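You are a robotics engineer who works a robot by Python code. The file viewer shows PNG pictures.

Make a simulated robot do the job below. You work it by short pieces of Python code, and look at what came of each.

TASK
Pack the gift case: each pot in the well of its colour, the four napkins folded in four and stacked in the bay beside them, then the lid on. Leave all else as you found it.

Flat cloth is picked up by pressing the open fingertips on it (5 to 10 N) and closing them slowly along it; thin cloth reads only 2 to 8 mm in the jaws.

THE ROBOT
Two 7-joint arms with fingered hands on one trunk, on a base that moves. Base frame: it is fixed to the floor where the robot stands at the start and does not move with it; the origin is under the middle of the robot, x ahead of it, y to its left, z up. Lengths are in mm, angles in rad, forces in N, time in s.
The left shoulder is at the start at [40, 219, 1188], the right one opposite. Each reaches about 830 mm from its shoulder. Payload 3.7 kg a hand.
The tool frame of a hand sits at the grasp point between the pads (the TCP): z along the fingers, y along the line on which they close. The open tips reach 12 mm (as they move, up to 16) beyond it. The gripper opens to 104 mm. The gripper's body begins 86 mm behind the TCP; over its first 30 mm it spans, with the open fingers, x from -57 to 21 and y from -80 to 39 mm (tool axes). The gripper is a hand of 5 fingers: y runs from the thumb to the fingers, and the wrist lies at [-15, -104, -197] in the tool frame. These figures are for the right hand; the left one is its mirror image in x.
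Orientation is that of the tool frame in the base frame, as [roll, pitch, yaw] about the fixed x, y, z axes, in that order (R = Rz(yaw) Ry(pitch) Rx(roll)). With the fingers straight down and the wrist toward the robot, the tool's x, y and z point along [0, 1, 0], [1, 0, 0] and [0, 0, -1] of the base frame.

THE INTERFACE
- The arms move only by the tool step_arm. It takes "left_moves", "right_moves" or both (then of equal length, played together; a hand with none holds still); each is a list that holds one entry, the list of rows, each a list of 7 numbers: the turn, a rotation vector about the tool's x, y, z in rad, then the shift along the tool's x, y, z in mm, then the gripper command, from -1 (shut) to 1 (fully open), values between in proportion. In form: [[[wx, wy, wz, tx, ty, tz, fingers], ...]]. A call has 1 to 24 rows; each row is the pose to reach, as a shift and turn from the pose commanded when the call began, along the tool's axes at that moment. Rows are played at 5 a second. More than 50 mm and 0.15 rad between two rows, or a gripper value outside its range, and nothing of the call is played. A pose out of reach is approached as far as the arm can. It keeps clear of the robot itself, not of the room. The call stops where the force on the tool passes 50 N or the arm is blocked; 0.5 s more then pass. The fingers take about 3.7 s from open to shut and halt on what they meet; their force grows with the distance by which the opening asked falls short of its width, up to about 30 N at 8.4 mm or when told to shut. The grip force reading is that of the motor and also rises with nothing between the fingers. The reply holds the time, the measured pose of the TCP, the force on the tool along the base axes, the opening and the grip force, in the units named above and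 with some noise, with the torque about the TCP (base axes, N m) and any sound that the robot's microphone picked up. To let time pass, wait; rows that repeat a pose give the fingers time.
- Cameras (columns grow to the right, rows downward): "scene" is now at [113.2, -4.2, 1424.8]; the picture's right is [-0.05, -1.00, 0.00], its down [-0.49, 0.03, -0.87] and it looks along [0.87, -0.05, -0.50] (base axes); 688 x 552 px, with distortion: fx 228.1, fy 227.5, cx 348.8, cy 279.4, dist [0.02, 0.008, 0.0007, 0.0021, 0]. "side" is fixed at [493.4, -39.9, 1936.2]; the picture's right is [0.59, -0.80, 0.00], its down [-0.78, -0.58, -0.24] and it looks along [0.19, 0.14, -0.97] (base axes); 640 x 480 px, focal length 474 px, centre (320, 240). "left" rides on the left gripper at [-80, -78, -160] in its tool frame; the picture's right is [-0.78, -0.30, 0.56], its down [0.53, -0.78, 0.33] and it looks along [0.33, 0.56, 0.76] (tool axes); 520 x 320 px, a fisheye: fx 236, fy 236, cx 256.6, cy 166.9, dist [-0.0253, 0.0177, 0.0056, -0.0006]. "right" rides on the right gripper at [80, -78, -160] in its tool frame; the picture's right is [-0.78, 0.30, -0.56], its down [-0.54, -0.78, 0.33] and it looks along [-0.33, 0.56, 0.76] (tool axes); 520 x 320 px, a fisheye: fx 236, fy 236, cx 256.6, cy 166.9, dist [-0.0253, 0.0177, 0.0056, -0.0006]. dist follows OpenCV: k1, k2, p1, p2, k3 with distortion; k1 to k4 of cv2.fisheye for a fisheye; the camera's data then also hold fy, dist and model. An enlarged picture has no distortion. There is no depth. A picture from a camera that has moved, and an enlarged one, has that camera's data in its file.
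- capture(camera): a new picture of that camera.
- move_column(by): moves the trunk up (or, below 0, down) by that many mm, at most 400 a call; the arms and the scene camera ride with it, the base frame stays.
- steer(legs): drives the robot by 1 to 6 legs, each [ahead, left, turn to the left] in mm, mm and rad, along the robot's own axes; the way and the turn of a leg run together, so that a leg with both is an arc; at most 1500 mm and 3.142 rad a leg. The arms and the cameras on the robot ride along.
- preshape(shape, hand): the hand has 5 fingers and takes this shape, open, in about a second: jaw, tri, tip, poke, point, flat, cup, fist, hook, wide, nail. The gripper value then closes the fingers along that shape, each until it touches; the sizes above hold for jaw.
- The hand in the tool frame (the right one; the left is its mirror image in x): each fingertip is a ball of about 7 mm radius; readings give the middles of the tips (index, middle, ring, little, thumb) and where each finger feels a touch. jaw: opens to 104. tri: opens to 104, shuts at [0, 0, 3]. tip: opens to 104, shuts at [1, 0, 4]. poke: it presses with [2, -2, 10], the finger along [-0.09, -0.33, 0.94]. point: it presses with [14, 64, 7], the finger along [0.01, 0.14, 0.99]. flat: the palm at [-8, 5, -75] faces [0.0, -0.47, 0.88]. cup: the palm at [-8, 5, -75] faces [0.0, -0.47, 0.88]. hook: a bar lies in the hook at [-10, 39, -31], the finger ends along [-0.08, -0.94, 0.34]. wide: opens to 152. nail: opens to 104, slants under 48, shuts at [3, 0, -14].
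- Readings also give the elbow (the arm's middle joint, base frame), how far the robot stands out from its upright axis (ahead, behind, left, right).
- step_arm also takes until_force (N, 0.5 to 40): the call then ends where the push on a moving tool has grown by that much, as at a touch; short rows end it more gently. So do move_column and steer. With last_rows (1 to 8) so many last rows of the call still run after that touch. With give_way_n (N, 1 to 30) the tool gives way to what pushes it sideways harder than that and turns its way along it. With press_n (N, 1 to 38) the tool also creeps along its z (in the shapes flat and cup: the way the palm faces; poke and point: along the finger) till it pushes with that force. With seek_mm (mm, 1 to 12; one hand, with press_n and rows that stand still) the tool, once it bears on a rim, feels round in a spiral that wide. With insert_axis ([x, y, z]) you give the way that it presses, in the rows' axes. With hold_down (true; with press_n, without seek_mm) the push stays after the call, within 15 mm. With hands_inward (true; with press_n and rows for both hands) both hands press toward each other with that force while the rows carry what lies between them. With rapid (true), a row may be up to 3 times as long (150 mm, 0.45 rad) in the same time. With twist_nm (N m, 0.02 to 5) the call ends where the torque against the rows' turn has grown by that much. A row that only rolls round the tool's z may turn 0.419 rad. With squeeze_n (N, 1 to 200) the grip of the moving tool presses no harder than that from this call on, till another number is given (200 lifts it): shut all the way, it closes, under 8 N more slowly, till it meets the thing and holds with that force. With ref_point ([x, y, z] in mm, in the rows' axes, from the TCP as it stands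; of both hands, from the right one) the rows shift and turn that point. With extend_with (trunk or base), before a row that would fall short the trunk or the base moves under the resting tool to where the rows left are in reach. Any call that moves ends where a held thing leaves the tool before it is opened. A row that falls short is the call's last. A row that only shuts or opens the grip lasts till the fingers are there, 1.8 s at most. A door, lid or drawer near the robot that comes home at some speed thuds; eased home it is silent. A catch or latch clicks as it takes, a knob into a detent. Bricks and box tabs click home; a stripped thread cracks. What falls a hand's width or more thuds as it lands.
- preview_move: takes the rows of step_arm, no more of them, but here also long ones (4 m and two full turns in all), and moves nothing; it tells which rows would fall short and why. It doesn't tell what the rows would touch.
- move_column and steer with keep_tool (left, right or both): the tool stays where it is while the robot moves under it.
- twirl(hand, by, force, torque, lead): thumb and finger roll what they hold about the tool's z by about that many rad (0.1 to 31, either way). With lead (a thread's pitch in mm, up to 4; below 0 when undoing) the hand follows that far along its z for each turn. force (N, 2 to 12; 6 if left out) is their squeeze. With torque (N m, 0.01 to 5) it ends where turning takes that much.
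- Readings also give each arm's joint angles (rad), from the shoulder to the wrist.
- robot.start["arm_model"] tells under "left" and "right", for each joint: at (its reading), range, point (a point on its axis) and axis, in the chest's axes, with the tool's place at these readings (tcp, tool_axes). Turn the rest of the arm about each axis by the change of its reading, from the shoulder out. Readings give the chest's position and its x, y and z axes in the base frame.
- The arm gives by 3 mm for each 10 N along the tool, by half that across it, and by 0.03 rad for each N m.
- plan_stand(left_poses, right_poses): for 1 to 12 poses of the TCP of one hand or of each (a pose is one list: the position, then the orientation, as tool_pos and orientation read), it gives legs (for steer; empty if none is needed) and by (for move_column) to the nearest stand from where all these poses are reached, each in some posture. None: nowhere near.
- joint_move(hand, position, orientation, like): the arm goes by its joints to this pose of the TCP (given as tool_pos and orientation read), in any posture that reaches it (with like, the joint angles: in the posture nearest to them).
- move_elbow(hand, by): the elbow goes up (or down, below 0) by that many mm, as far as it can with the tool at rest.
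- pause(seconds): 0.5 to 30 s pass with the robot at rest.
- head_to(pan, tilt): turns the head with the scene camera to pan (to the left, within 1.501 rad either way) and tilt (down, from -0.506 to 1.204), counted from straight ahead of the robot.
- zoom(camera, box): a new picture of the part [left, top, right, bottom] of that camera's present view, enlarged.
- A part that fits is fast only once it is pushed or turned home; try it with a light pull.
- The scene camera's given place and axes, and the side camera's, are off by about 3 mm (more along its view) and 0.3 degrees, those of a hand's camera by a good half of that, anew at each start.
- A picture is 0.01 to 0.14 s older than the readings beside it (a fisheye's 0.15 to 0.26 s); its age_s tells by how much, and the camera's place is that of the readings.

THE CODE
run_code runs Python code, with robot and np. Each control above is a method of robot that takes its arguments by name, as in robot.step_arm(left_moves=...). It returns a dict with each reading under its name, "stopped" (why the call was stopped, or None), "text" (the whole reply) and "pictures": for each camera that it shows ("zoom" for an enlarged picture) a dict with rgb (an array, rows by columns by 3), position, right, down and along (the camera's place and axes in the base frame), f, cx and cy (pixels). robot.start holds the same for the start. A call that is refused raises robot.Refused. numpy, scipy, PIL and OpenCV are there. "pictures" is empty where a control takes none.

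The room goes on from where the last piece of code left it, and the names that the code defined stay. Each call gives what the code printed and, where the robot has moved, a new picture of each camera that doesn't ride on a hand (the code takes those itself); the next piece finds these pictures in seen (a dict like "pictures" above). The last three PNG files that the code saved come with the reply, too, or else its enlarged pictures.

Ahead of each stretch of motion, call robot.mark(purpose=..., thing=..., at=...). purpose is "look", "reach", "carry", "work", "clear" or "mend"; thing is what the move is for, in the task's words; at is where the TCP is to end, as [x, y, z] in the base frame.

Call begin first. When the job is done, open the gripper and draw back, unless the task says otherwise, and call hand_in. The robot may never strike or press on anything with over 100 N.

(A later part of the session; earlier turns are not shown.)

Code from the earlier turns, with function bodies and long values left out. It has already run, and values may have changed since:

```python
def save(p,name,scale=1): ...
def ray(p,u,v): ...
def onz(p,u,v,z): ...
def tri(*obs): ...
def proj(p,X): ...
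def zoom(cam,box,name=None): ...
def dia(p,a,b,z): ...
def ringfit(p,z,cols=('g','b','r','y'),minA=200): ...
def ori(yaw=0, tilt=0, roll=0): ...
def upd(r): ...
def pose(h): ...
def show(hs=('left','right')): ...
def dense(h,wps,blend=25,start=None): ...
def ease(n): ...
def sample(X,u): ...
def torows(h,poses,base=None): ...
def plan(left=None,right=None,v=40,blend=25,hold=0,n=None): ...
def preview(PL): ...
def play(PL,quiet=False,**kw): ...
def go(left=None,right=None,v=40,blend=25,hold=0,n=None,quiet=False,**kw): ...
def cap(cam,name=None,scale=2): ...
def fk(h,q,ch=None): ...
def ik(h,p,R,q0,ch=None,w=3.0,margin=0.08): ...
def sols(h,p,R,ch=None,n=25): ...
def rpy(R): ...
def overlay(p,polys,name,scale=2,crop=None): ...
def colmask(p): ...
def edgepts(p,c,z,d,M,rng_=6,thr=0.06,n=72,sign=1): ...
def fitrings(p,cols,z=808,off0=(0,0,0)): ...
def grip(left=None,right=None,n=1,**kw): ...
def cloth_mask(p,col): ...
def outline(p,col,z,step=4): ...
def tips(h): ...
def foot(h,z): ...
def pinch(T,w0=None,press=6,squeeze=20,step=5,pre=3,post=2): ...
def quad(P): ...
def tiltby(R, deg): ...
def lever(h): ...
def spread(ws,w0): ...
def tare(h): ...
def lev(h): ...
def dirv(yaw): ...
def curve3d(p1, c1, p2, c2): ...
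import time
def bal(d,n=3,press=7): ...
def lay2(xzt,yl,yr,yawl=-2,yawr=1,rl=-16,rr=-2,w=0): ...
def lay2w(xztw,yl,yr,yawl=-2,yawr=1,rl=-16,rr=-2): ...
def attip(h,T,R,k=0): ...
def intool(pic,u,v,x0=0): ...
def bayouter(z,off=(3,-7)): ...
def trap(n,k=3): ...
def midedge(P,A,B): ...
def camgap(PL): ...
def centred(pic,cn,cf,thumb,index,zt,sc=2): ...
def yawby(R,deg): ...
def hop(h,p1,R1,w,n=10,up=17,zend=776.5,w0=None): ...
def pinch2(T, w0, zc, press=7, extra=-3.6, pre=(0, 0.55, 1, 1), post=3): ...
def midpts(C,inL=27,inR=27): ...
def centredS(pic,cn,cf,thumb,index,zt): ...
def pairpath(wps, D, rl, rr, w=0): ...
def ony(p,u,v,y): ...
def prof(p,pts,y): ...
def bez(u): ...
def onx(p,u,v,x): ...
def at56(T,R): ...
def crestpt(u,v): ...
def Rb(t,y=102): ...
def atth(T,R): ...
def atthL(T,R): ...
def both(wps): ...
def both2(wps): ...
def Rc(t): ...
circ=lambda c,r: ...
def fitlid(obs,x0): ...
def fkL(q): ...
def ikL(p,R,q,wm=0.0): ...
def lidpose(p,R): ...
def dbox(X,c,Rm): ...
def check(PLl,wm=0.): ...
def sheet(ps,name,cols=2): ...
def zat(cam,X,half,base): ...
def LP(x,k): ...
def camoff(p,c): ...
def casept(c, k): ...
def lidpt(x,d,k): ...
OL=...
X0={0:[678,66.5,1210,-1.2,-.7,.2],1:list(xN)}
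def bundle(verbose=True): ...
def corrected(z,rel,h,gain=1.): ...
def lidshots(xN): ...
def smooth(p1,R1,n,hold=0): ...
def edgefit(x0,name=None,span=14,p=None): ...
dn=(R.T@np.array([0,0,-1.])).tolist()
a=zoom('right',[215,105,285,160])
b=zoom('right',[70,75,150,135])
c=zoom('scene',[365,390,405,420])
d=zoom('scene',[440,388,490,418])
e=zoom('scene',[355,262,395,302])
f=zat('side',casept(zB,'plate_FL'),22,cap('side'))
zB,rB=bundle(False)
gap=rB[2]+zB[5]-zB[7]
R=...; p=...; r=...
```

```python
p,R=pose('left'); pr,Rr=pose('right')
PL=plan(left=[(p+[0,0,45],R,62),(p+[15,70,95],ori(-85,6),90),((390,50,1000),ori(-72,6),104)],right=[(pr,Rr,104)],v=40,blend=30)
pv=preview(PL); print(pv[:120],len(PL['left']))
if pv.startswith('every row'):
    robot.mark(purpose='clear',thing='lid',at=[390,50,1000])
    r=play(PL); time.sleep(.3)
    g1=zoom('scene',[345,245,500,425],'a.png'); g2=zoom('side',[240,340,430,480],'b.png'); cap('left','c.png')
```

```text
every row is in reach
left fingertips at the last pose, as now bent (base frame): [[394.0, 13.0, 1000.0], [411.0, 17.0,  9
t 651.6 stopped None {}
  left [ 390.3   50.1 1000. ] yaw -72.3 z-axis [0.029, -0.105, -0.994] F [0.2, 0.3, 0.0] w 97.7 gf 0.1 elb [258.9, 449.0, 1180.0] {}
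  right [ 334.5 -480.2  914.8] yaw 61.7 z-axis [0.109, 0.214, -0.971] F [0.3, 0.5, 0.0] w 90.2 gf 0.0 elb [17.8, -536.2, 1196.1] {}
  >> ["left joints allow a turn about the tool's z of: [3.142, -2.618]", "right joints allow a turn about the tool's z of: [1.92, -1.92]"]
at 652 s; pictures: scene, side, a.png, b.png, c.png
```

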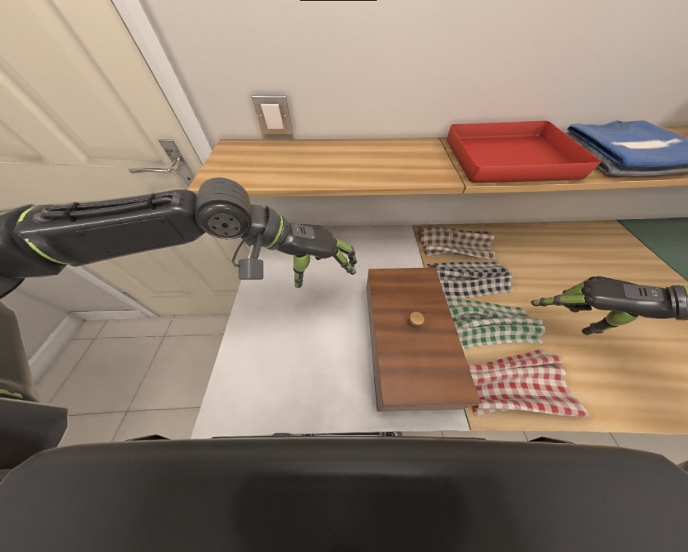

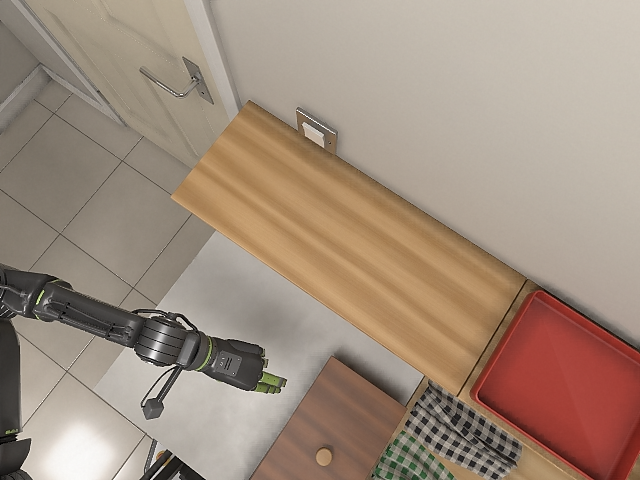

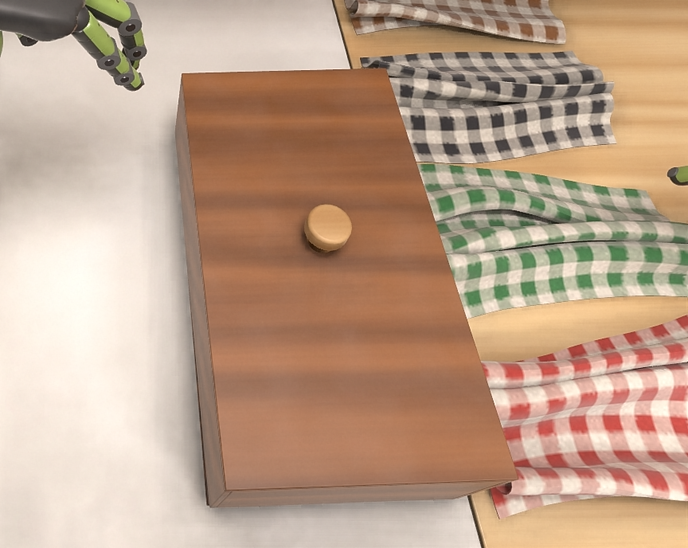

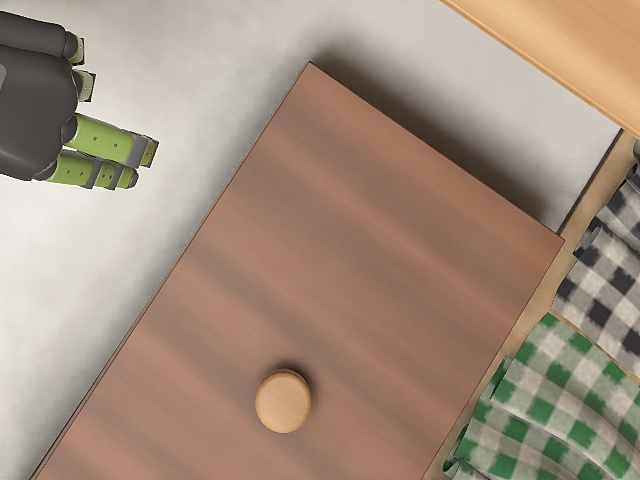

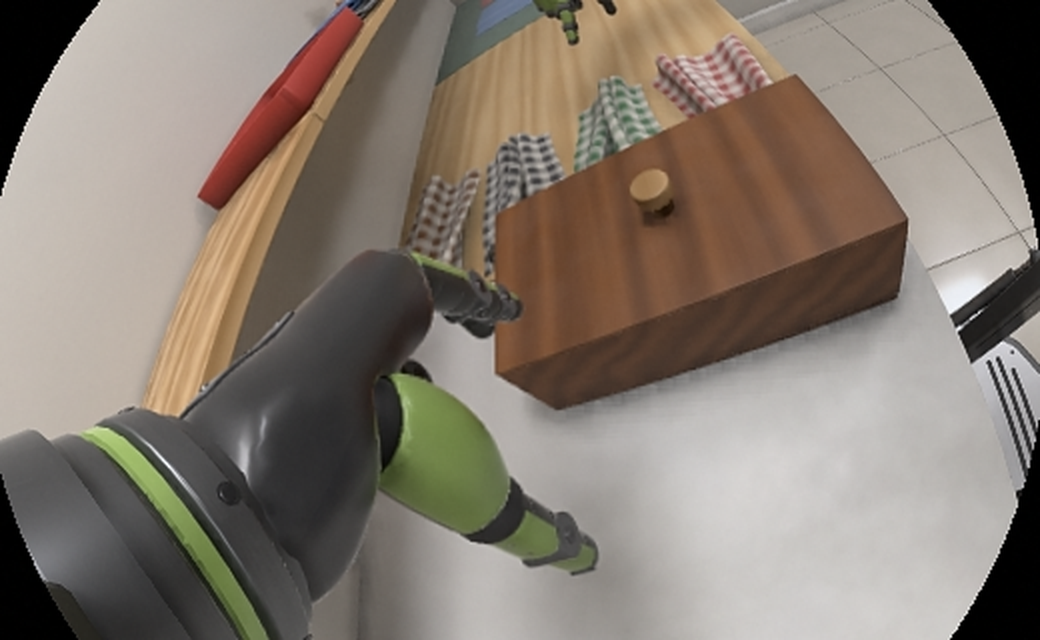

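```python
s0=robot.start['pictures']['side']; s1=cap('side'); sheet([s0,s1],'a.png')
zoom('left',[260,115,465,215],'b.png')
```

```text
at 655 s; pictures: a.png, b.png
```

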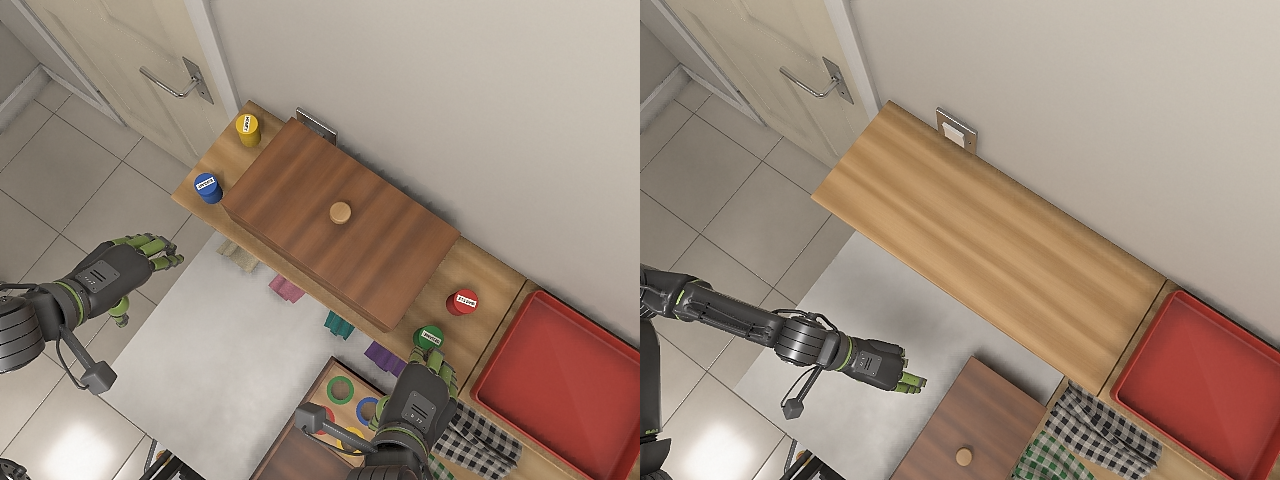

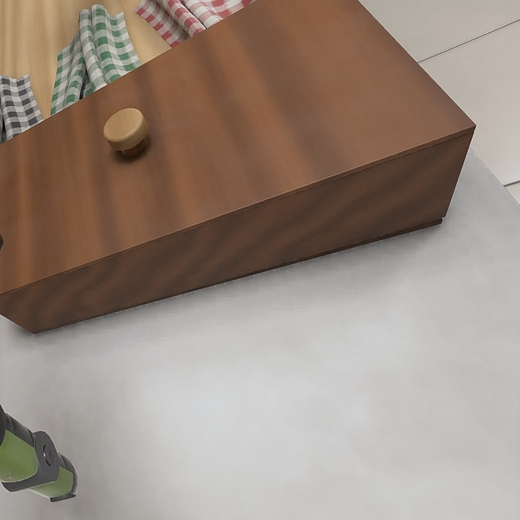

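Request:
hand_in()

```text
Handed in.
```

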